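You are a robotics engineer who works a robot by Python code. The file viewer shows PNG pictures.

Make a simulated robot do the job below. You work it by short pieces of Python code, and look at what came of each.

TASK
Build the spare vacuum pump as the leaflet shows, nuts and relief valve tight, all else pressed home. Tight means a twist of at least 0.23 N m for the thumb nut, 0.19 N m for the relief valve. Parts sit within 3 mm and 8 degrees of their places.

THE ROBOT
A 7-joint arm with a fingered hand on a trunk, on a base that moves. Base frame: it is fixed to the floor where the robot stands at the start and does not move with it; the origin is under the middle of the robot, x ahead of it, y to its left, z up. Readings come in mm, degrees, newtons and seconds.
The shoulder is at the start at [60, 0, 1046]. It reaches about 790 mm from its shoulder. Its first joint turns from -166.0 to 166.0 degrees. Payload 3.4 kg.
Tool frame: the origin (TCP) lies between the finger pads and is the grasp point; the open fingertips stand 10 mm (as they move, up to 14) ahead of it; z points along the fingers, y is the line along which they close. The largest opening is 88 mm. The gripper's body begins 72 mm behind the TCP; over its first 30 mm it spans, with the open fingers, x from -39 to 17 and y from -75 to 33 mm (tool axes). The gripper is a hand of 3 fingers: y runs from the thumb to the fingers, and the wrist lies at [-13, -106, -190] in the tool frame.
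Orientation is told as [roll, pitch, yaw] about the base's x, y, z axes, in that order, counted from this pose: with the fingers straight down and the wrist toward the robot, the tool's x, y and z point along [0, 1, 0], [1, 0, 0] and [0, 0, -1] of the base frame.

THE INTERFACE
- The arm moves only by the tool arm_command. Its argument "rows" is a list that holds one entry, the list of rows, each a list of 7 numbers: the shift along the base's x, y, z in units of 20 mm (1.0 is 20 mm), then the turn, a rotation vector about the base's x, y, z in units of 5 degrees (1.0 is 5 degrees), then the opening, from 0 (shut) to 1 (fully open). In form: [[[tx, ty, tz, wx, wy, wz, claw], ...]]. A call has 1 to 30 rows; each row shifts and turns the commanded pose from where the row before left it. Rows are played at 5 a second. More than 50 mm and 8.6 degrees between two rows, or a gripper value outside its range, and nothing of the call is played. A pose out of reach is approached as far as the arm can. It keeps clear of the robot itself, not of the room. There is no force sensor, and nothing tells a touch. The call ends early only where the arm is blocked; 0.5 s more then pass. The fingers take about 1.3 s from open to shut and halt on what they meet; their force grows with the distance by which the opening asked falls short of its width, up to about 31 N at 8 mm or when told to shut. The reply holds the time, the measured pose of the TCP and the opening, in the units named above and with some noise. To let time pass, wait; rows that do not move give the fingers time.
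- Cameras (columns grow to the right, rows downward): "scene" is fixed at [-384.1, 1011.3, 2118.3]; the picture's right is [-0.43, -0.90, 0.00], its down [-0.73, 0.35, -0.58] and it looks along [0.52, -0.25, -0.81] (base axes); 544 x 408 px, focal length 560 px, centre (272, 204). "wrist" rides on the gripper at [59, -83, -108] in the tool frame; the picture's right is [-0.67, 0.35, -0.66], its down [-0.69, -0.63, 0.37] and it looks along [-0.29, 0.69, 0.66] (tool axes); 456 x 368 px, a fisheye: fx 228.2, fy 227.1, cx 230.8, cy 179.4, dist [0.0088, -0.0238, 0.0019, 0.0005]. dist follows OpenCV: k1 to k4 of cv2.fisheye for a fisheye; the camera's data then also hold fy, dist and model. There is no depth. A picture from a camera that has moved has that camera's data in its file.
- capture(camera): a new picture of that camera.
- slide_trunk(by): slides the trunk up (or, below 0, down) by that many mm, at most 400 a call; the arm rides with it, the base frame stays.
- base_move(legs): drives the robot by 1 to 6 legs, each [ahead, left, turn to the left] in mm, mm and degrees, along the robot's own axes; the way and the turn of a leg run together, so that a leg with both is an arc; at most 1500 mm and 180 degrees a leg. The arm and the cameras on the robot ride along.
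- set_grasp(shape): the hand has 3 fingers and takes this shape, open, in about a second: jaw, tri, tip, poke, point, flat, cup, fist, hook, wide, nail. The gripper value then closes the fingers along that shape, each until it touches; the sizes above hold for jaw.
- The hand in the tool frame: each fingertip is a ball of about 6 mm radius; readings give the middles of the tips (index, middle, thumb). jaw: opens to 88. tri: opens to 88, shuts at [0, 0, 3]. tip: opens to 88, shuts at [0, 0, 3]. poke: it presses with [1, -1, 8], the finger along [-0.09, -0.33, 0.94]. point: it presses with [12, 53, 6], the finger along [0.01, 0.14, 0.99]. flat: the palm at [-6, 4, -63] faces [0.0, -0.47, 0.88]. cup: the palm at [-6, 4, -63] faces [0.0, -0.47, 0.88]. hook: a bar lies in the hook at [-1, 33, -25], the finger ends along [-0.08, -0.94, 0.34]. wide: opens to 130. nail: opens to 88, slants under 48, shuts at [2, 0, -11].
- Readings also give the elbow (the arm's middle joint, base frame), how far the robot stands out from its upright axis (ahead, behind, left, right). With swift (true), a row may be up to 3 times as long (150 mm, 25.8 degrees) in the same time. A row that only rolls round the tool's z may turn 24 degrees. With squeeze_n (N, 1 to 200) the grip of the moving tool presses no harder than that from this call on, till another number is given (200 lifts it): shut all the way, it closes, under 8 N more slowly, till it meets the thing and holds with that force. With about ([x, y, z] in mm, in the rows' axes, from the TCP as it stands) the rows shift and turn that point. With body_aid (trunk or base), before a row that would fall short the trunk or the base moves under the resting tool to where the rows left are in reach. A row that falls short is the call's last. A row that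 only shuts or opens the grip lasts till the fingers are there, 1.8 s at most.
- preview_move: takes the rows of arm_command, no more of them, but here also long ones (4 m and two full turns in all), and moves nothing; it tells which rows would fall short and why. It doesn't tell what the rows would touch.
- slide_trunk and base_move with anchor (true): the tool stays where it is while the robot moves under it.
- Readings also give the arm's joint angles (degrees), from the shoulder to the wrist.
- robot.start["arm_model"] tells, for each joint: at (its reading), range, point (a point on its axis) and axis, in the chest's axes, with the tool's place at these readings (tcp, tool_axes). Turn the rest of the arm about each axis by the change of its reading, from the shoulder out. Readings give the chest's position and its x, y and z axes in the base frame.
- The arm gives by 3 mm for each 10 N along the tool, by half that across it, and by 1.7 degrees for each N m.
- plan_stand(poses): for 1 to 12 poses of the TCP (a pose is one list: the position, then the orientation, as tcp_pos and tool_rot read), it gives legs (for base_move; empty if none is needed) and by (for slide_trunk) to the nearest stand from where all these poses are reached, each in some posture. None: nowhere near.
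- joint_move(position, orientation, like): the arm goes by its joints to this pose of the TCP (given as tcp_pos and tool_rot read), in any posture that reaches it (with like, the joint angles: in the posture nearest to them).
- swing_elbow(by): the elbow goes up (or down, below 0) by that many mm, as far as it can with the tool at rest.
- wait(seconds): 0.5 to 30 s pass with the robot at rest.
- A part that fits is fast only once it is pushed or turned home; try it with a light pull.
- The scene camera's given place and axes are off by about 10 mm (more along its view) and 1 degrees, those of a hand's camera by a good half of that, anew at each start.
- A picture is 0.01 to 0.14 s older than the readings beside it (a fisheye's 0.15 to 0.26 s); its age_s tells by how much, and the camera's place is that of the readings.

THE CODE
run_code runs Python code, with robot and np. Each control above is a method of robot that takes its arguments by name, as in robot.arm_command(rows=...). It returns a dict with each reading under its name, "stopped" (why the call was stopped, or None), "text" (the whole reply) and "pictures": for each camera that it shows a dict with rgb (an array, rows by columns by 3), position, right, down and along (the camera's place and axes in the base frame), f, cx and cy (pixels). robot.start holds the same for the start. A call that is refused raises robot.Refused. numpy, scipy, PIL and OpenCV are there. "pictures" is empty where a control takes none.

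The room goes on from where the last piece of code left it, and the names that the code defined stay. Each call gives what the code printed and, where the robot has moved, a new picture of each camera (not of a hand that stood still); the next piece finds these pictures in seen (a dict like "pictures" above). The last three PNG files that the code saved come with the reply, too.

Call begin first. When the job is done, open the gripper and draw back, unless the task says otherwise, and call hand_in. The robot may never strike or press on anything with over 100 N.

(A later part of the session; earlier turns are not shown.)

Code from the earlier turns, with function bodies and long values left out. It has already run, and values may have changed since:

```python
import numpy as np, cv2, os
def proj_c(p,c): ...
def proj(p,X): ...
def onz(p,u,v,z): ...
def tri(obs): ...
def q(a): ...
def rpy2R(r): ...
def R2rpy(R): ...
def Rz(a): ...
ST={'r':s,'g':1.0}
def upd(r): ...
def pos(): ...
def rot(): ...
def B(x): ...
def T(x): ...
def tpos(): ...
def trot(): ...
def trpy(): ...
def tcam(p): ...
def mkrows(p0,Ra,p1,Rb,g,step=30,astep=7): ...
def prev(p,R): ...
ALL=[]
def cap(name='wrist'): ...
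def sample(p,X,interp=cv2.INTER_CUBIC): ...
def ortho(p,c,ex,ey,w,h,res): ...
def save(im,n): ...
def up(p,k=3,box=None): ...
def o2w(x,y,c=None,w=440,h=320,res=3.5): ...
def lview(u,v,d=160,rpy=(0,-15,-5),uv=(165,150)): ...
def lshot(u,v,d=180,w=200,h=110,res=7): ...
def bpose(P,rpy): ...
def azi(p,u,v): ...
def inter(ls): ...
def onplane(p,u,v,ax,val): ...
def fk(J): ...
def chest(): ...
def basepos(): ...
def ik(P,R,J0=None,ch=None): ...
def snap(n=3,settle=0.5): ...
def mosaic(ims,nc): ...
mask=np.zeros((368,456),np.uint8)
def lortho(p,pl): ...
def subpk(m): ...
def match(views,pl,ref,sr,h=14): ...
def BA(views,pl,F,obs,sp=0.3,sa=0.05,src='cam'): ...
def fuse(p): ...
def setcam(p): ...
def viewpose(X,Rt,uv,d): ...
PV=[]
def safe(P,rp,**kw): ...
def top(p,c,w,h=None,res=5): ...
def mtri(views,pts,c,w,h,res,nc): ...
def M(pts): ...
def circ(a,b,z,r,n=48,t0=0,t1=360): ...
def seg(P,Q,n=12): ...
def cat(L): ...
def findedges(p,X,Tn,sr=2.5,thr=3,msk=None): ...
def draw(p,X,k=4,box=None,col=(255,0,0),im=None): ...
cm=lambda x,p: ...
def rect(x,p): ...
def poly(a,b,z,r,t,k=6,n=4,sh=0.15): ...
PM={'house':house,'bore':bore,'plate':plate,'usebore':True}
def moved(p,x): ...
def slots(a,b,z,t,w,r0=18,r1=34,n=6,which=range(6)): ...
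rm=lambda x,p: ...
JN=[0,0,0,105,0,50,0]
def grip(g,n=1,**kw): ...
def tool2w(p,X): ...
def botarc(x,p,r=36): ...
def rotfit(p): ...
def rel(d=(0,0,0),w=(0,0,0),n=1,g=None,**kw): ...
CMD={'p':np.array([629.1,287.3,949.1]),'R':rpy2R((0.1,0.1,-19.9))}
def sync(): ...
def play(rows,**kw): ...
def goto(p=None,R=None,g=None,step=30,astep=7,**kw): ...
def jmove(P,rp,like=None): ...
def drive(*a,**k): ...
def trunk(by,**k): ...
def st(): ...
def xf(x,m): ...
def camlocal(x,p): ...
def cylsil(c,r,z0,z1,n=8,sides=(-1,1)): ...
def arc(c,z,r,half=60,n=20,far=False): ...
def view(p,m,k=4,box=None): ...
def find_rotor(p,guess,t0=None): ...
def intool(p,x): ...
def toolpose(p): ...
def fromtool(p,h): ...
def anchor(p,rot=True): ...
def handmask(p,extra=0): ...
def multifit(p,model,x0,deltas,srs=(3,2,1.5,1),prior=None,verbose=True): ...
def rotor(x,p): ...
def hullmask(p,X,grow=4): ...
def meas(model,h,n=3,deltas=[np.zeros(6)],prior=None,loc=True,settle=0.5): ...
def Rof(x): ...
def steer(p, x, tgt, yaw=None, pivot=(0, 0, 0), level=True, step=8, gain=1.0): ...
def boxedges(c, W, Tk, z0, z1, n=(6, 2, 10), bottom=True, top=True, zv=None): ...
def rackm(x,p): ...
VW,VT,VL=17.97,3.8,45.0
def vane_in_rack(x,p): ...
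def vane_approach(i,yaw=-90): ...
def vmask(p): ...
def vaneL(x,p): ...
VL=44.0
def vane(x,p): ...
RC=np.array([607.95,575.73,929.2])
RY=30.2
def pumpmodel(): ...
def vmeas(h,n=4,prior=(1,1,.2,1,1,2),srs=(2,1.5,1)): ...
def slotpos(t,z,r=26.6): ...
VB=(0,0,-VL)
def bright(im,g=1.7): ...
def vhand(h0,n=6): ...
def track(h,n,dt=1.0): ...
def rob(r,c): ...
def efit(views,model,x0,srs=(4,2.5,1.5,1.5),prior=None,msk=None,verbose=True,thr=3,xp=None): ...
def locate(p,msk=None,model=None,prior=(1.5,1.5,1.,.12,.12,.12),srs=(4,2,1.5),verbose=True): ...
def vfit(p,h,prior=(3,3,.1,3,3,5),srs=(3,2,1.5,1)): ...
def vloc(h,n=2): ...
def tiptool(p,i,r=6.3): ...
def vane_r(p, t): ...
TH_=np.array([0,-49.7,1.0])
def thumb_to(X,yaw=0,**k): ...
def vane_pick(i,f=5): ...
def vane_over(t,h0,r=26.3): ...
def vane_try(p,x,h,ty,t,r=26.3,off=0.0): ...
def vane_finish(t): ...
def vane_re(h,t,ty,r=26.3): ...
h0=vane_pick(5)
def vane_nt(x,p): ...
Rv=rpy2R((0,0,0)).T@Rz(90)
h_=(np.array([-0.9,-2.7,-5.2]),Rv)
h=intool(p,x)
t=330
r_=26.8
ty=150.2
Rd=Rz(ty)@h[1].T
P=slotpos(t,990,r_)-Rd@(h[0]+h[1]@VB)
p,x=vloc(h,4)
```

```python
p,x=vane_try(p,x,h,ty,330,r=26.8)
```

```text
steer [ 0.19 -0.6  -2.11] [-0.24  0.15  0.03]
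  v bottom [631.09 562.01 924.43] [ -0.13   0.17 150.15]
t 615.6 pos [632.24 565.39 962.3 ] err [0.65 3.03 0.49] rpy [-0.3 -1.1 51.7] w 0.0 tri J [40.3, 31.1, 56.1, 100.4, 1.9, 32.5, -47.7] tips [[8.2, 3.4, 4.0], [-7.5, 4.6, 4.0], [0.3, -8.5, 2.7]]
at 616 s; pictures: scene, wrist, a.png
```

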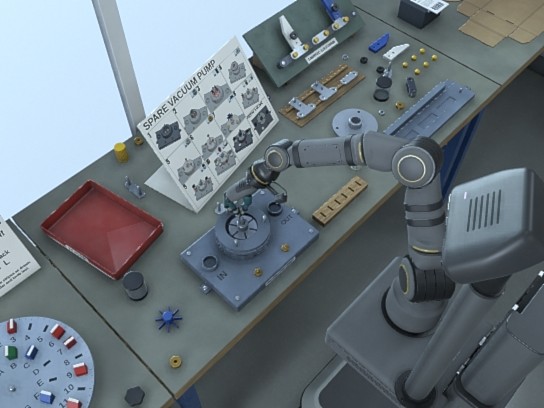

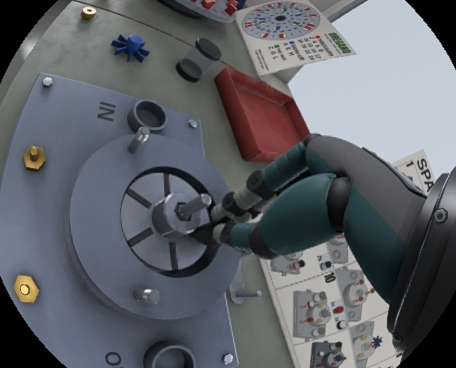

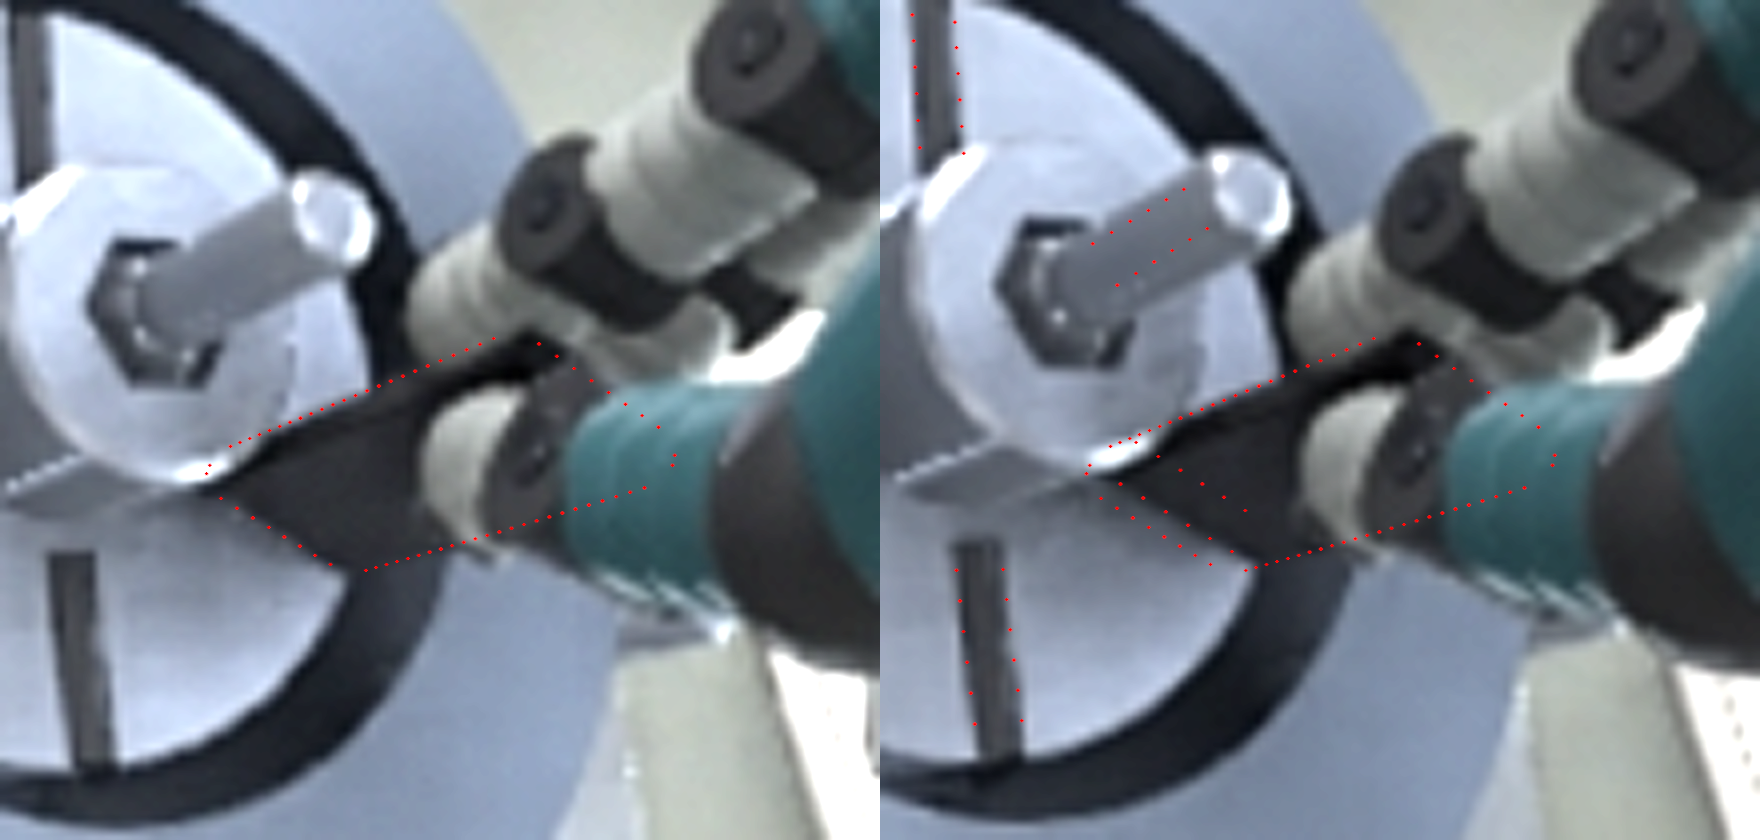

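```python
vane_finish(330); grip(1.0)
def inspect(zc=929,w=100,res=8,views=(((125,235),(0,8,0),165),((125,235),(0,8,60),165)),c=None,zmin=995,n=6,loc=True):
    out=[]; c=[*RC[:2],zc] if c is None else c
    for uv,rp,d in views:
        P,dw=viewpose(c,rp,uv,d); P[2]=max(P[2],zmin)
        if safe(P,rp):
            p=snap(n); out.append(p)
            if loc: locate(p)
    return out
goto(CMD['p']+[0,0,15]); SV=inspect(views=(((125,235),(0,8,55),165),((125,235),(0,8,-20),165)))
save(bright(np.hstack([top(p,[*RC[:2],929],100,100,9) for p in SV]),1.6),'a.png')
```

```text
t 617.3 pos [631.71 562.81 945.1 ] err [0.11 0.46 0.29] rpy [-0.3 -1.1 51.6] w 0.0 tri J [39.6, 32.9, 55.1, 101.5, 1.1, 30.1, -48.3] tips [[8.2, 3.4, 4.0], [-7.5, 4.6, 4.0], [0.3, -8.5, 2.7]]
  loc [ 0.98 -0.06  1.37 -0.04  0.05  0.06] n 257 med 0.13
  loc [ 0.2   0.53  1.27 -0.1   0.04 -0.01] n 252 med 0.12
  loc [-0.37 -0.48  0.72  0.03 -0.07 -0.08] n 244 med 0.12
at 628 s; pictures: scene, wrist, a.png
```

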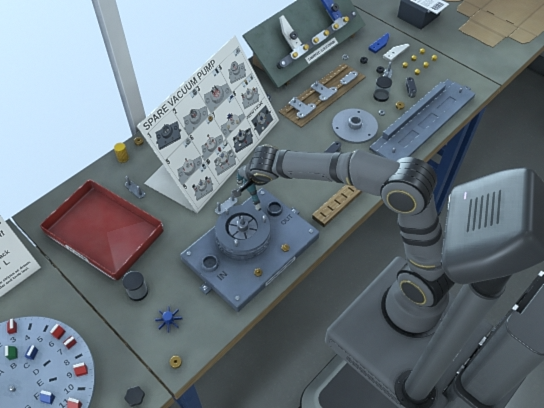

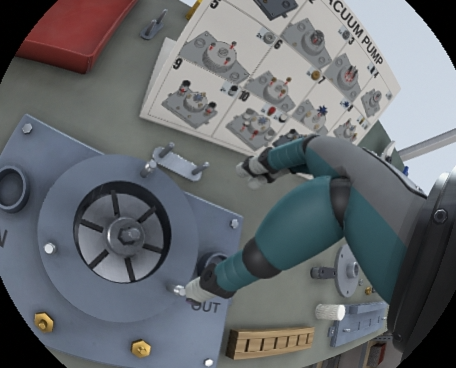

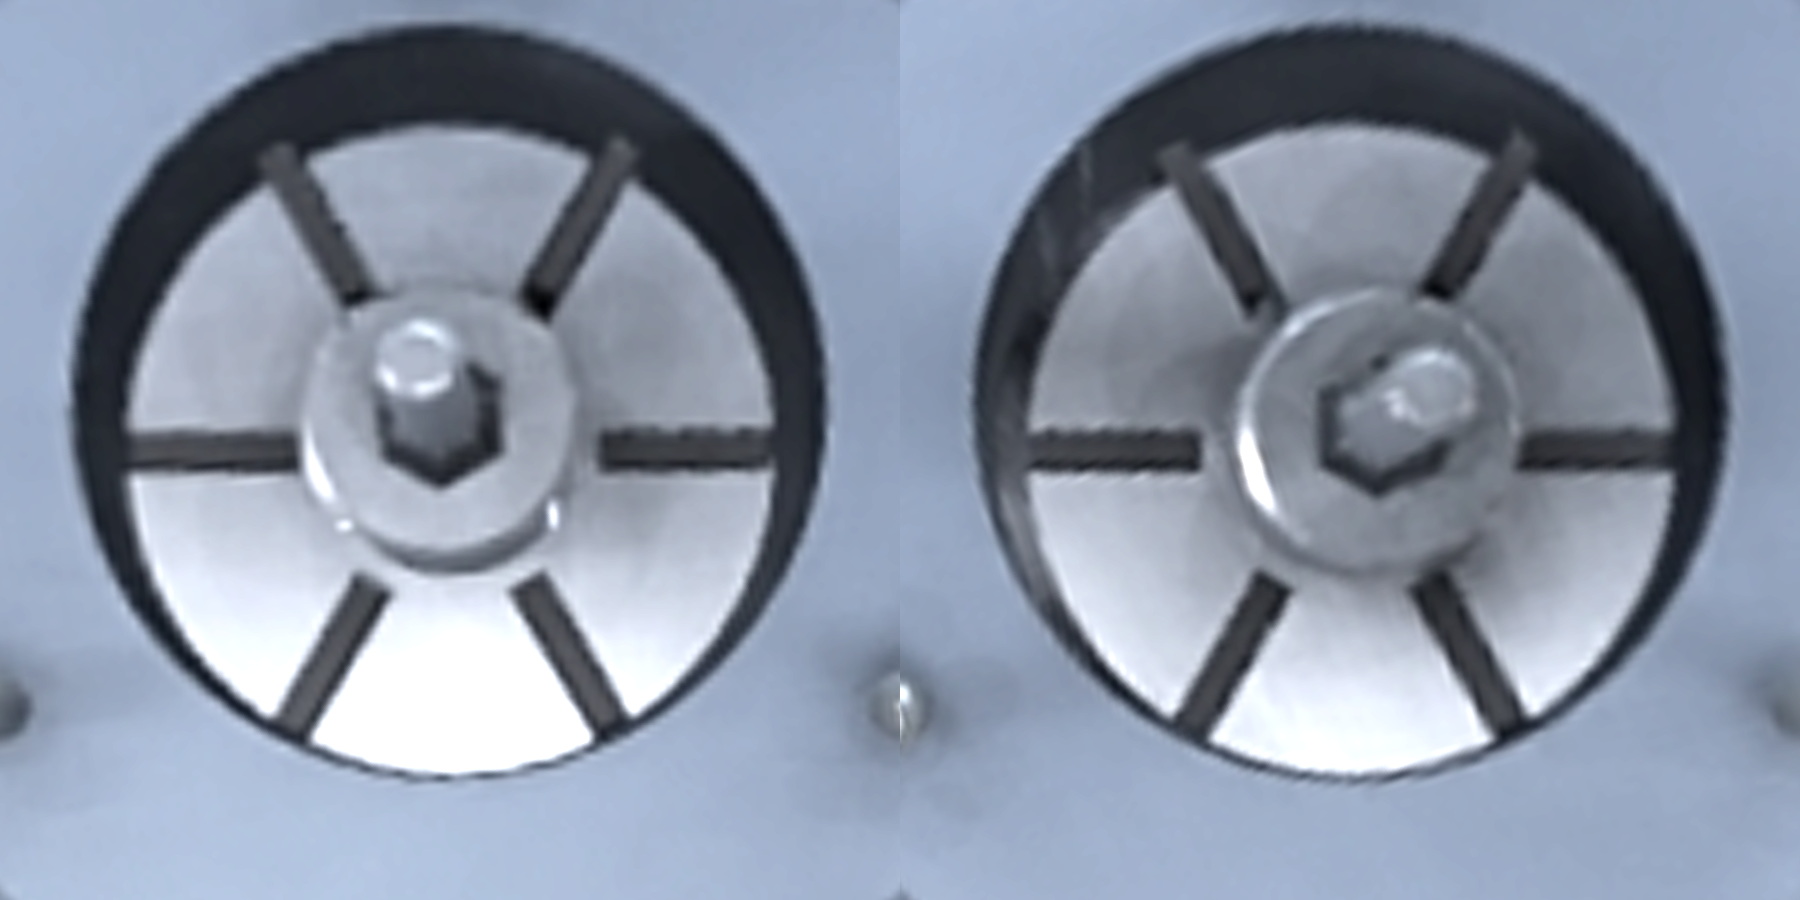

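```python
def vane_press(t,r0=37,r1=28):
    yaw=(t-90+90)%180-90
    thumb_to(slotpos(t,990,r0),yaw); thumb_to(slotpos(t,940,r0),yaw,step=12); p=snap(2); locate(p,verbose=False); anchor(p)
    thumb_to(slotpos(t,932.3,r0),yaw,step=2); thumb_to(slotpos(t,932.3,r1),yaw,step=1.5); thumb_to(slotpos(t,930,r1),yaw,step=1.2); st()
    thumb_to(slotpos(t,940,r1),yaw,step=2.5); thumb_to(slotpos(t,990,r1),yaw,step=15)
vane_press(30); vane_press(210,31,26); vane_press(270,32,26); vane_press(90,28,26); vane_press(150,31,26); vane_press(330)
goto(CMD['p']+[0,0,10]); SV=inspect(views=(((125,235),(0,8,55),165),((125,235),(0,8,-20),165)))
save(bright(np.hstack([top(p,[*RC[:2],929],100,100,9) for p in SV]),1.6),'a.png')
```

```text
t 636.5 pos [657.1  546.49 933.7 ] err [ 0.1  -0.29  2.7 ] rpy [ -0.2   0.3 -60. ] w 78.2 tri J [-17.3, 35.7, 9.7, 82.3, -46.6, 67.6, 106.2] tips [[7.5, 48.9, 1.8], [-7.4, 50.2, 3.0], [0.2, -46.2, 1.2]]
t 645.6 pos [611.29 518.77 932.9 ] err [ 0.96 -0.84  1.9 ] rpy [ -0.1   0.2 -60.1] w 82.8 tri J [-16.7, 24.9, 8.3, 99.3, -46.8, 61.9, 109.7] tips [[7.5, 48.9, 1.8], [-7.4, 50.2, 3.0], [-0.6, -50.9, 1.1]]
t 656.6 pos [658.03 549.56 933.7 ] err [ 0.29 -0.17  2.7 ] rpy [-0.1  0.2  0.1] w 79.5 tri J [-3.0, 21.5, 13.1, 104.5, -36.6, 22.3, 44.1] tips [[7.5, 48.9, 1.8], [-7.4, 50.2, 3.0], [-0.2, -49.5, 1.9]]
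t 665.3 pos [659.31 605.23 931.7 ] err [1.75 3.5  0.7 ] rpy [0.  0.1 0.2] w 86.1 tri J [-8.8, 25.0, 15.3, 99.9, -44.4, 27.2, 55.9] tips [[7.5, 48.9, 1.8], [-7.4, 50.2, 3.0], [0.5, -50.5, -0.1]]
t 675.7 pos [611.02 632.26 931.3 ] err [0.78 0.56 0.3 ] rpy [-0.   0.3 59.9] w 82.5 tri J [30.9, 36.8, 56.6, 100.3, -8.0, 30.1, -41.2] tips [[7.5, 48.9, 1.8], [-7.4, 50.2, 3.0], [-1.5, -51.1, 1.3]]
t 685.5 pos [656.9  603.36 933.5 ] err [-0.2 -1.5  2.5] rpy [-0.2  0.6 59.9] w 79.7 tri J [28.6, 43.8, 53.2, 88.0, -9.6, 37.1, -45.5] tips [[7.5, 48.9, 1.8], [-7.4, 50.2, 3.0], [0.1, -49.1, 1.8]]
  loc [-0.03 -0.18  0.86 -0.09  0.06 -0.02] n 252 med 0.13
  loc [-1.05 -0.79  0.18  0.02  0.   -0.06] n 242 med 0.11
at 694 s; pictures: scene, wrist, a.png
```

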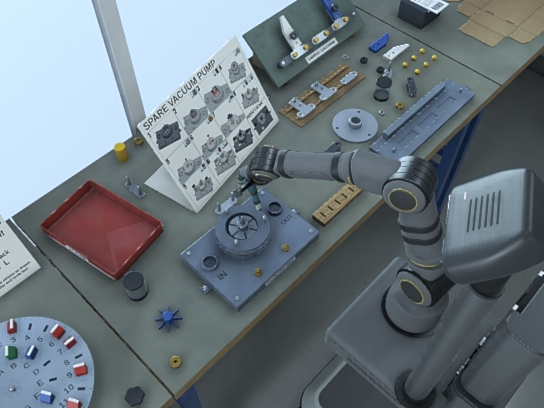

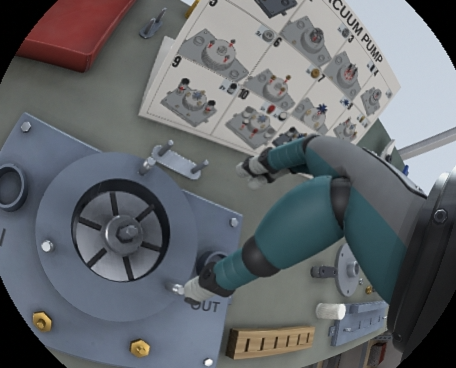

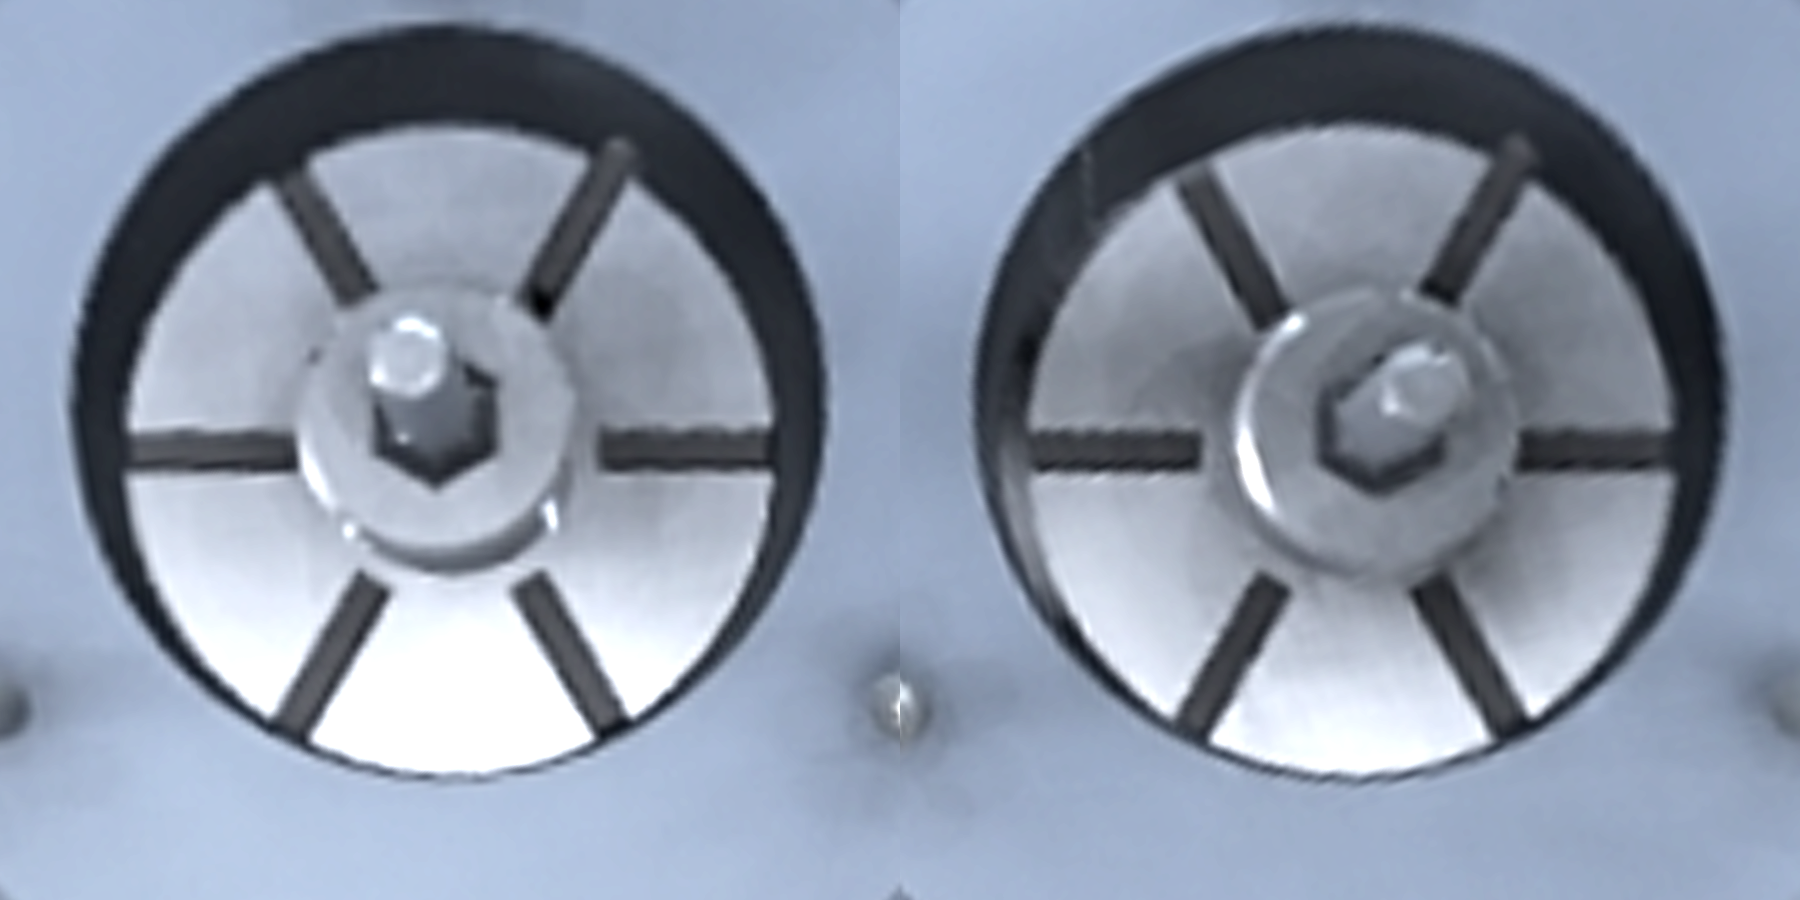

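```python
t=330; yaw=30; r0=39; r1=28
thumb_to(slotpos(t,995,r0),yaw); thumb_to(slotpos(t,938,r0),yaw,step=12); p=snap(2); locate(p); anchor(p); print(p['tips'][2])
thumb_to(slotpos(t,935,r0),yaw,step=2); p=snap(2); locate(p); anchor(p); print(toolpose(p)[0]+toolpose(p)[1]@TH_-slotpos(t,935,r0))
thumb_to(slotpos(t,932,r0),yaw,step=1.5); p1=snap(2); locate(p1); print(toolpose(p1)[0]+toolpose(p1)[1]@TH_-slotpos(t,932,r0),p1['tips'][2])
thumb_to(slotpos(t,932,r1),yaw,step=1.2); p2=snap(2); locate(p2); print(toolpose(p2)[0]+toolpose(p2)[1]@TH_-slotpos(t,932,r1),p2['tips'][2])
thumb_to(slotpos(t,940,r1),yaw,step=2); thumb_to(slotpos(t,995,r1),yaw,step=15); SV=inspect(views=(((125,235),(0,8,45),165),))
save(bright(mosaic([top(p,slotpos(t,929,26),64,64,10) for p in (p1,p2,SV[0])],3),1.6),'a.png')
```

```text
loc [-0.53 -0.    1.12  0.02  0.01 -0.04] n 184 med 0.13
[  1.1 -49.5   0.9]
  loc [-0.08 -0.8   0.12  0.01  0.04 -0.02] n 181 med 0.14
[ 0.37 -0.03  0.51]
  loc [-0.43 -0.57  0.74  0.01 -0.03 -0.03] n 175 med 0.14
[-0.04 -0.13  1.05] [ -0.3 -49.9   1.4]
  loc [ 0.47 -0.53  0.61  0.    0.02 -0.06] n 180 med 0.14
[-0.13 -0.6   1.15] [ -0.3 -49.9   1.4]
  loc [-0.07 -0.33  0.29 -0.08  0.07 -0.02] n 246 med 0.12
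at 708 s; pictures: scene, wrist, a.png
```

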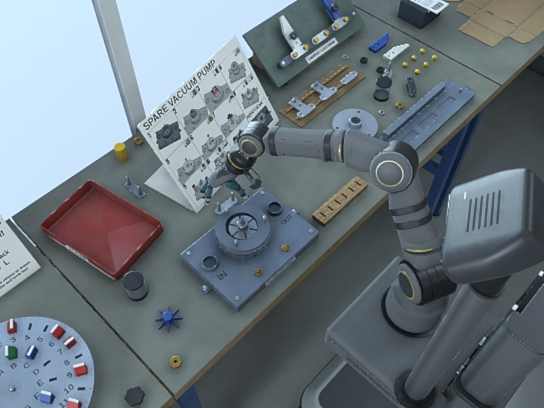

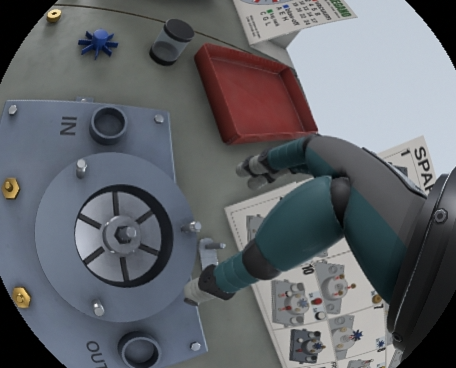

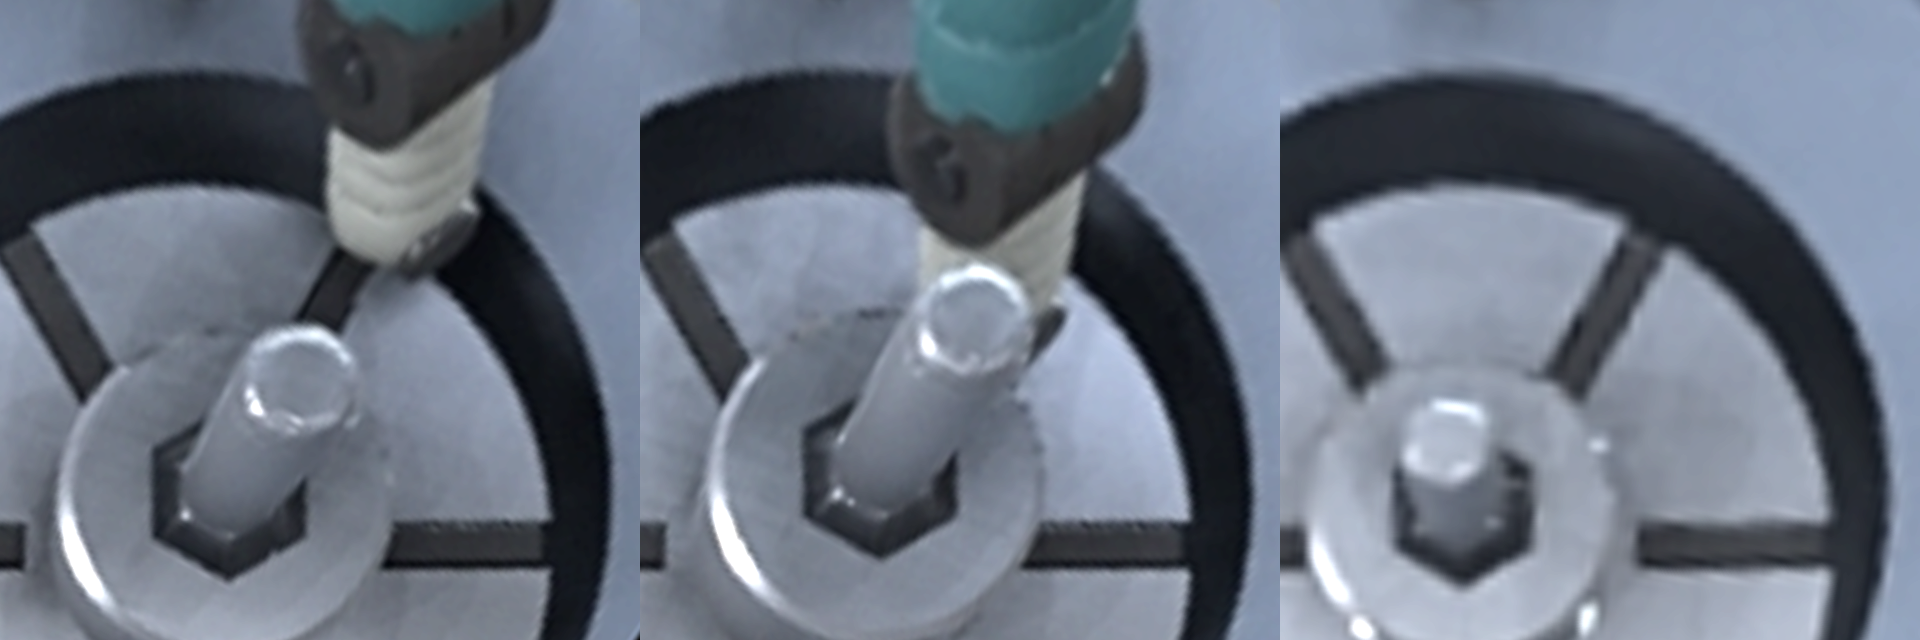

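```python
goto([600,470,1090],(0,0,0)); jmove([600,440,1090],(0,0,0),ik([600,440,1090],(0,0,0),J0=JN)[0]); drive(140,310); st()
CV=[]
for X,uv,rp,d in [([660,50,865],(150,190),(0,0,-50),230),([660,50,865],(125,235),(0,8,-10),200),([660,-60,865],(150,190),(0,0,-35),260),([660,50,865],(150,190),(0,0,20),240)]:
    P,dw=viewpose(X,rp,uv,d); P[2]=max(P[2],975); print(P)
    goto([P[0],P[1],1020],rp)
    if safe(P,rp): CV.append(snap(4)); st()
save(bright(mosaic([top(p,[670,20,858],400,300,2.3) for p in CV],2),1.3),'a.png')
```

```text
base [136.67 309.01   1.  ] [555.0, 277.0, 270.0, 271.0]
t 713.8 pos [ 627.99  314.17 1089.2 ] err [0. 0. 0.] rpy [-0.1  0.2  0.2] w 83.2 tri J [6.4, -4.2, 4.3, 105.6, 1.9, 41.8, -2.6] tips [[7.5, 48.9, 1.8], [-7.4, 50.2, 3.0], [0.5, -50.9, 0.8]]
[604.19  46.78 975.  ]
t 717.7 pos [603.43  48.87 976.1 ] err [-0.76  2.09  1.1 ] rpy [  0.2   0.  -50. ] w 83.2 tri J [19.7, 13.2, -11.8, 106.9, -21.1, 26.5, 36.5] tips [[7.5, 48.9, 1.8], [-7.4, 50.2, 3.0], [0.5, -50.9, 0.8]]
[686.02   6.29 975.  ]
t 721.0 pos [685.1    5.74 975.9 ] err [-0.92 -0.55  0.9 ] rpy [ 0.3  7.9 -9.9] w 83.2 tri J [43.3, 42.0, 11.0, 61.7, 6.9, 50.8, -29.3] tips [[7.5, 48.9, 1.8], [-7.4, 50.2, 3.0], [0.5, -50.9, 0.8]]
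[595.7  -67.13 981.54]
t 723.9 pos [593.49 -67.09 981.6 ] err [-2.21  0.04  0.06] rpy [  0.1   0.  -34.8] w 83.2 tri J [50.8, 26.3, 4.1, 87.3, 10.9, 30.7, -19.7] tips [[7.5, 48.9, 1.8], [-7.4, 50.2, 3.0], [0.5, -50.9, 0.8]]
[638.94  -4.62 975.  ]
t 728.7 pos [637.63  -4.7  977.7 ] err [-1.31 -0.08  2.7 ] rpy [-0.1  0.1 20.2] w 83.2 tri J [62.1, 41.7, 25.6, 67.5, 19.1, 57.9, -72.4] tips [[7.5, 48.9, 1.8], [-7.4, 50.2, 3.0], [0.5, -50.9, 0.8]]
at 729 s; pictures: scene, wrist, a.png
```

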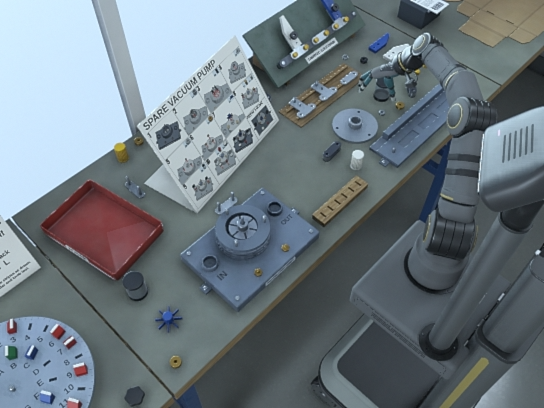

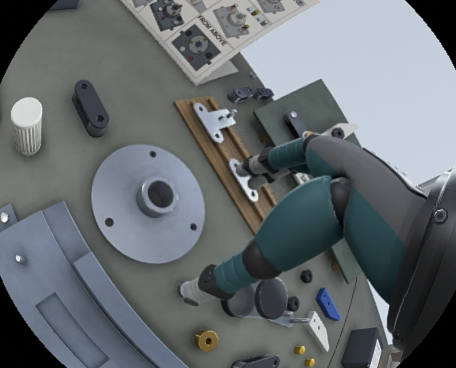

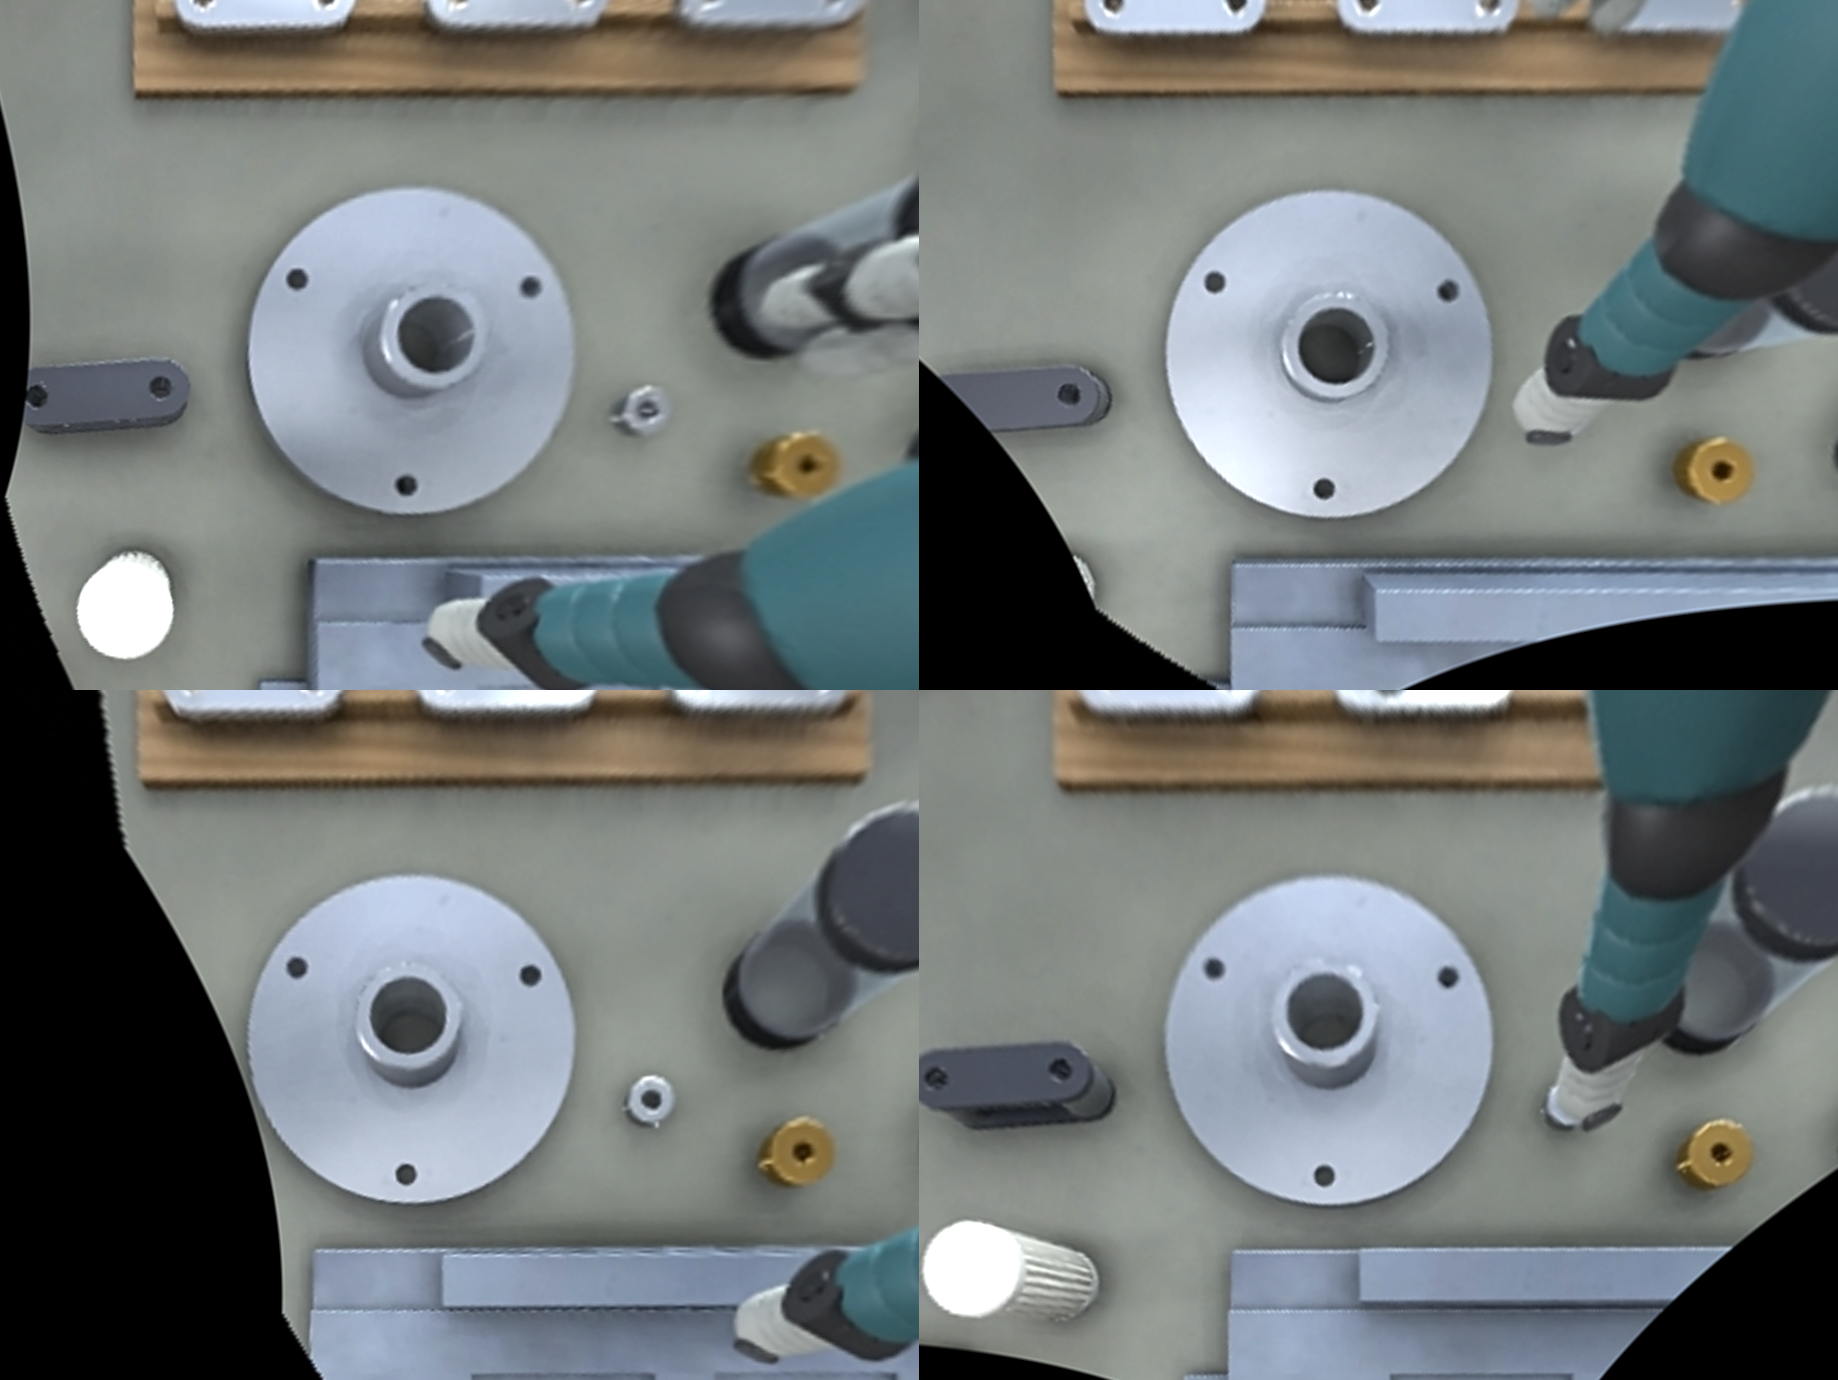

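```python
def M2(pts,views,c,w,h,res,nc):
    W,H=int(w*res),int(h*res); ob=[]
    for x,y in pts:
        i=int(y//H)*nc+int(x//W); X=np.array([c[0]-((y%H+.5)/res-h/2),c[1]-((x%W+.5)/res-w/2),c[2]]); ob.append((views[i],*proj(views[i],X)))
    return tri(ob)
A=(CV,[670,20,858],400,300,2.3,2)
for n,pts in dict(hub=[(436,333),(1336,345),(408,1015),(1326,1011)],h1=[(297,279),(1214,282),(297,967),(1214,968)],h2=[(531,287),(1448,290),(530,975),(1448,976)],h3=[(406,485),(1324,488),(406,1174),(1324,1175)],sp=[(647,409),(651,1099)],nut=[(808,464),(1722,469),(803,1152),(1721,1152)],white=[(125,609),(972,1268)],jartop=[(900,880),(1815,862)]).items(): print(n,*M(pts))
hm=lambda p:handmask(p)
cv_=efit(CV,cm,[667.6,41,859,70],msk=hm); ch=efit(CV,cm,[667.6,41,877,15],msk=hm,srs=(3,2,1.5))
ho=efit(CV,lambda x,p:cat([circ(*(np.r_[x[:2],0]+Rz(x[3]+120*i)@[x[4],0,0])[:2],x[2],x[5],12) for i in range(3)]),[*cv_[:3],58,58,4.5],msk=hm,srs=(2,1.5,1))
def cyl(x,p,r,hh,sil=True): # top centre at origin
    c=camlocal(x,p); L=[circ(0,0,0,r,36),arc(c,-hh,r,65,14)]
    if sil: L.append(cylsil(c,r,-hh+1,-1,5))
    return xf(x,cat(L))
cyl5=lambda x,p: cyl(np.r_[x[:3],0,0,0],p,x[3],x[4])
hubo=efit(CV,cyl5,[*ch[:3],20.5,ch[2]-cv_[2]],msk=hm,srs=(2,1.5,1))
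nut=efit(CV,cyl5,[618,-127,864,14,12],msk=hm,srs=(4,2,1.5,1)); nh=efit(CV,cm,[*nut[:3],4],msk=hm,srs=(2,1.5,1))
sp=efit([CV[0],CV[2]],cyl5,[640,-62,860,9,9],msk=hm,srs=(4,2,1.5,1)); sph=efit([CV[0],CV[2]],cm,[*sp[:3],4.4],msk=hm,srs=(2,1.5,1))
save(np.hstack([view(CV[2],cyl5(sp,CV[2]),12)[:480,:480],view(CV[0],cyl5(sp,CV[0]),12)[:480,:480],view(CV[2],cyl5(nut,CV[2]),10)[:480,:480]]),'a.png')
```

```text
hub [667.04  41.48 879.32] [0.6  1.05 0.54 0.39]
h1 [697.48  90.91 859.91] [0.29 0.97 1.02 0.08]
h2 [693.85  -9.77 860.26] [0.33 0.81 0.73 0.1 ]
h3 [608.53  43.63 859.39] [0.41 0.83 0.69 0.07]
sp [642.72 -64.3  855.19] [0.22 0.22]
nut [ 617.   -124.91  863.62] [0.6  0.91 0.62 0.19]
white [562.96 162.75 902.51] [0.34 0.34]
jartop [ 693.23 -121.21  915.22] [0.31 0.31]
  fit [666.71  41.63 859.49  70.42] n 189 med 0.23
  fit [667.05  41.64 879.14  15.01] n 192 med 0.17
  fit [667.06  41.53 859.16  57.99  58.43   4.28] n 144 med 0.19
  fit [667.26  41.91 877.86  20.65  20.24] n 227 med 0.26
  fit [ 616.34 -124.21  863.78   13.07    0.38] n 225 med 0.28
  fit [ 616.85 -124.37  863.9     3.67] n 192 med 0.27
  fit [641.56 -62.74 853.26   7.27  -0.08] n 115 med 0.19
  fit [642.86 -64.47 854.97   4.25] n 96 med 0.15
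Traceback (most recent call last):
  File "code87", line 20, in <module>
    save(np.hstack([view(CV[2],cyl5(sp,CV[2]),12)[:480,:480],view(CV[0],cyl5(sp,CV[0]),12)[:480,:480],view(CV[2],cyl5(nut,CV[2]),10)[:480,:480]]),'a.png')
         ~~~~~~~~~^^^^^^^^^^^^^^^^^^^^^^^^^^^^^^^^^^^^^^^^^^^^^^^^^^^^^^^^^^^^^^^^^^^^^^^^^^^^^^^^^^^^^^^^^^^^^^^^^^^^^^^^^^^^^^^^^^^^^^^^^^^^^^^
ValueError: all the input array dimensions except for the concatenation axis must match exactly, but along dimension 0, the array at index 0 has size 480 and the array at index 1 has size 456
at 729 s; pictures: none, as the robot has not moved
```

```python
goto([650,20,1060],(0,0,-30)); trunk(-80); st()
CT=8.0
def cover(x,p):
    c=camlocal(x,p); L=[circ(0,0,0,70.3,90),circ(0,0,19.9,15.0,30),arc(c,0,20.8,70,14)]
    for i in range(3): L.append(circ(*(Rz(120*i)@[58,0,0]),4.28,12))
    return xf(x,cat(L))
xc=np.array([667,41.6,859.3,0,0,58.4])
goto([667,41.6,915],(0,0,-30),g=0.68,step=15); p=snap(); xc=multifit(p,cover,xc,[np.zeros(6)],prior=[5,5,.5,.1,.1,3],srs=(4,2,1.5,1)); anchor(p)
goto([xc[0],xc[1],885],(0,0,-30),step=10); p=snap(); xc=multifit(p,cover,xc,[np.zeros(6)],prior=[5,5,.5,.1,.1,3],srs=(4,2,1.5,1)); anchor(p)
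goto([xc[0]-0.4,xc[1]+0.2,xc[2]+9.8],(0,0,-30),step=5); grip(0.52,2); grip(0,3,squeeze_n=28); st()
p=snap(); x=multifit(p,cover,xc,[np.zeros(6)]); h=intool(p,x); print(h[0])
goto(CMD['p']+[0,0,10],step=2)
for i in range(3):
    p=snap(1,1.5); x=multifit(p,cover,fromtool(p,h),[np.zeros(6)],srs=(6,4,2,1.5,1)); h=intool(p,x); print(h[0],p['tips'].tolist())
st(); save(view(p,cover(x,p),3,[80,90,360,368]),'a.png')
```

```text
t 732.4 pos [648.65  19.05 983.2 ] err [0. 0. 0.] rpy [  0.1  -0.3 -29.9] w 83.2 tri J [41.5, 19.6, 7.6, 82.0, 0.7, 41.3, -5.0] tips [[7.5, 48.9, 1.8], [-7.4, 50.2, 3.0], [0.5, -50.9, 0.8]]
  mfit [667.04  41.5  860.42  -0.02  -0.03  57.89] 2449
  mfit [665.84  40.88 861.22  -0.06   0.    58.03] 2042
t 739.9 pos [666.81  40.22 870.6 ] err [ 1.37 -0.85 -0.42] rpy [  0.1  -0.3 -29.8] w 28.9 tri J [36.3, 26.6, 5.5, 93.1, -3.2, 23.2, 0.9] tips [[7.7, 22.4, 3.4], [-7.1, 21.7, 3.1], [0.0, -24.0, 2.8]]
  mfit [666.83  41.   860.61  -0.11  -0.03  57.64] 1638
[ 0.55  0.39 10.54]
  mfit [667.2   41.36 868.84  -0.72  -0.13  56.74] 1604
[ 0.68  0.64 10.91] [[7.7, 22.4, 3.4], [-8.3, 22.1, 2.9], [0.0, -24.0, 2.8]]
  mfit [667.2   41.25 868.8   -0.93   0.14  56.23] 1552
[ 0.59  0.7  10.95] [[7.7, 22.4, 3.4], [-8.3, 22.1, 2.9], [0.0, -24.0, 2.8]]
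  mfit [667.22  41.21 868.74  -0.99   0.13  55.89] 1602
[ 0.61  0.73 10.96] [[7.7, 22.4, 3.4], [-8.3, 22.1, 2.9], [1.0, -23.9, 2.8]]
t 746.5 pos [666.14  40.69 879.4 ] err [ 0.7  -0.38 -1.62] rpy [  0.1  -0.3 -29.8] w 27.6 tri J [36.5, 25.6, 5.7, 92.8, -3.0, 24.4, 0.6] tips [[7.7, 22.4, 3.4], [-8.3, 22.1, 2.9], [1.0, -23.9, 2.8]]
at 746 s; pictures: scene, wrist, a.png
```

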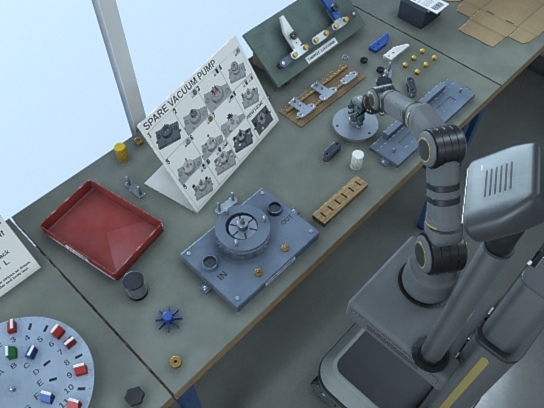

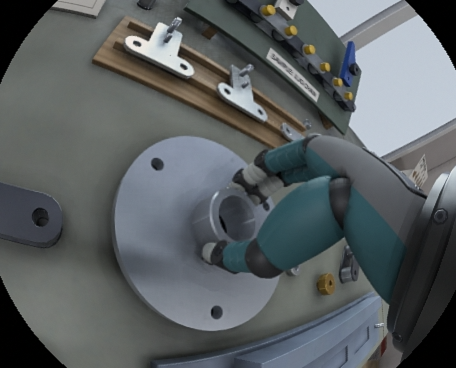

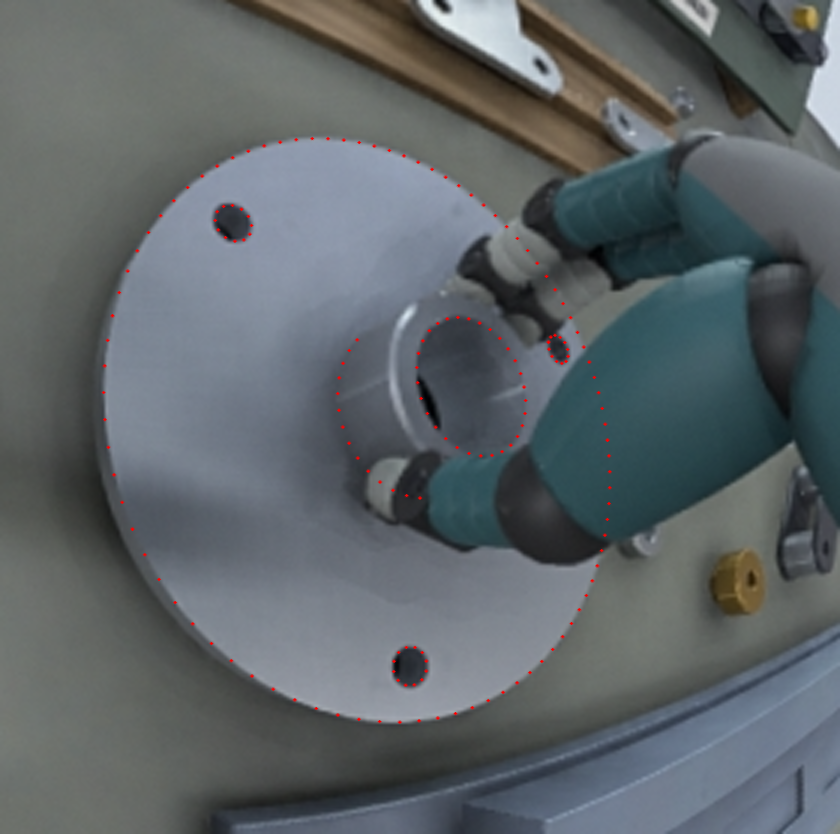

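```python
def chk(h,dt=0.5,model=None):
    p=snap(1,dt); x=multifit(p,model or cover,fromtool(p,h),[np.zeros(6)],srs=(6,4,2,1.5,1)); h=intool(p,x); print('   ',h[0],round(x[5]-R2rpy(p['fR'])[2],2),p['tips'].tolist()); return h
h=chk(h,3); h=chk(h,3)
goto([668,42,925],step=5); h=chk(h)
goto([675,300,925],(0,0,0),step=12,astep=2); h=chk(h); st()
```

```text
mfit [667.13  41.12 868.73  -0.99   0.12  57.04] 1632
    [ 0.43  0.7  10.96] 86.84 [[7.7, 22.4, 3.4], [-8.3, 22.1, 2.9], [0.2, -25.1, 2.0]]
  mfit [667.11  41.07 868.73  -0.98   0.13  57.05] 1641
    [ 0.44  0.7  10.97] 86.85 [[7.7, 22.4, 3.4], [-8.3, 22.1, 2.9], [0.2, -25.1, 2.0]]
  mfit [669.43  41.61 913.1   -1.03   0.07  57.02] 1515
    [ 0.52  0.61 10.94] 86.84 [[7.4, 21.5, 3.0], [-7.0, 21.7, 3.0], [-0.3, -23.5, 2.7]]
  mfit [677.12 300.73 913.75  -0.31  -0.2   87.53] 1571
    [ 1.5   0.61 11.16] 87.55 [[7.7, 21.9, 3.9], [-4.8, 22.0, 3.2], [-0.3, -23.5, 2.7]]
t 760.6 pos [676.73 299.47 924.4 ] err [ 1.73 -0.53 -0.6 ] rpy [ 0.1 -0.2  0. ] w 27.5 tri J [20.6, 10.5, 18.3, 105.5, -2.8, 27.4, -1.1] tips [[7.7, 21.9, 3.9], [-4.8, 22.0, 3.2], [-0.3, -23.5, 2.7]]
at 761 s; pictures: scene, wrist
```

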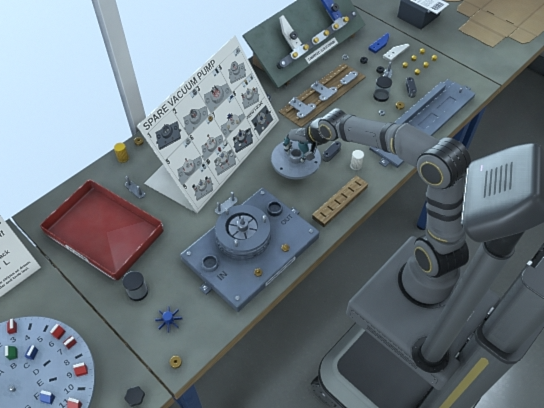

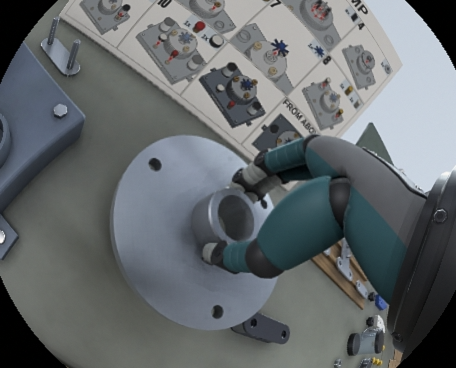

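```python
PVV=PV+SV+[ALL[i] for i in(54,55,56) if 0]
ring=lambda x,p: cat([circ(x[0],x[1],x[2],x[3],30),circ(x[0],x[1],x[2],x[4],30)])
sI=efit(PV,ring,[608,692,898.3,19.5,16.5],srs=(1.2,1,0.8),msk=mask); sO=efit(PV,ring,[608.4,459.5,898.3,19.5,16.5],srs=(1.2,1,0.8),msk=mask)
hL=efit(PV,lambda x,p:poly(*x),[503.8,625.3,888.5,10.5,0],srs=(2,1.5,1),msk=mask); hR=efit(PV,lambda x,p:poly(*x),[504.1,525.6,888.5,10.5,0],srs=(2,1.5,1),msk=mask)
PM['usebore']=False
def pumpmodel():
    L=[rect(PM['plate'],0)]
    if PM.get('usehouse',True): L.append(circ(*PM['house'],72))
    if PM.get('hex',True): L+=[poly(*hL),poly(*hR)]
    if PM.get('cover') is not None: L.append(circ(*PM['cover'],72))
    return cat(L)
goto([660,330,1008],step=10); goto([607,575,1008],(0,0,32.6),step=12,astep=2); st()
p,x,h=meas(cover,h); print(h[0])
save(view(p,cat([cover(x,p),pumpmodel()]),3,[0,60,340,368]),'a.png')
```

```text
fit [607.7  693.28 898.9   20.01  17.14] n 274 med 0.11
  fit [607.61 459.33 898.35  18.62  18.61] n 287 med 0.24
  fit [503.34 625.18 889.21  10.51  -0.12] n 120 med 0.13
  fit [503.78 525.6  890.16  10.7    0.42] n 120 med 0.11
t 768.3 pos [ 608.04  570.91 1006.8 ] err [ 1.04 -4.09 -1.2 ] rpy [ 0.3 -0.1 32.5] w 27.1 tri J [-0.7, 9.8, 32.9, 92.0, -7.2, 42.7, 3.4] tips [[7.7, 21.9, 3.9], [-6.1, 22.1, 3.1], [0.4, -24.2, 2.5]]
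  loc [-0.03  0.49 -0.28  0.03  0.12  0.03] n 121 med 0.13
  mfit [607.43 573.61 995.27  -0.28  -0.27 118.02] 1756
[ 1.88  0.53 11.33]
at 769 s; pictures: scene, wrist, a.png
```

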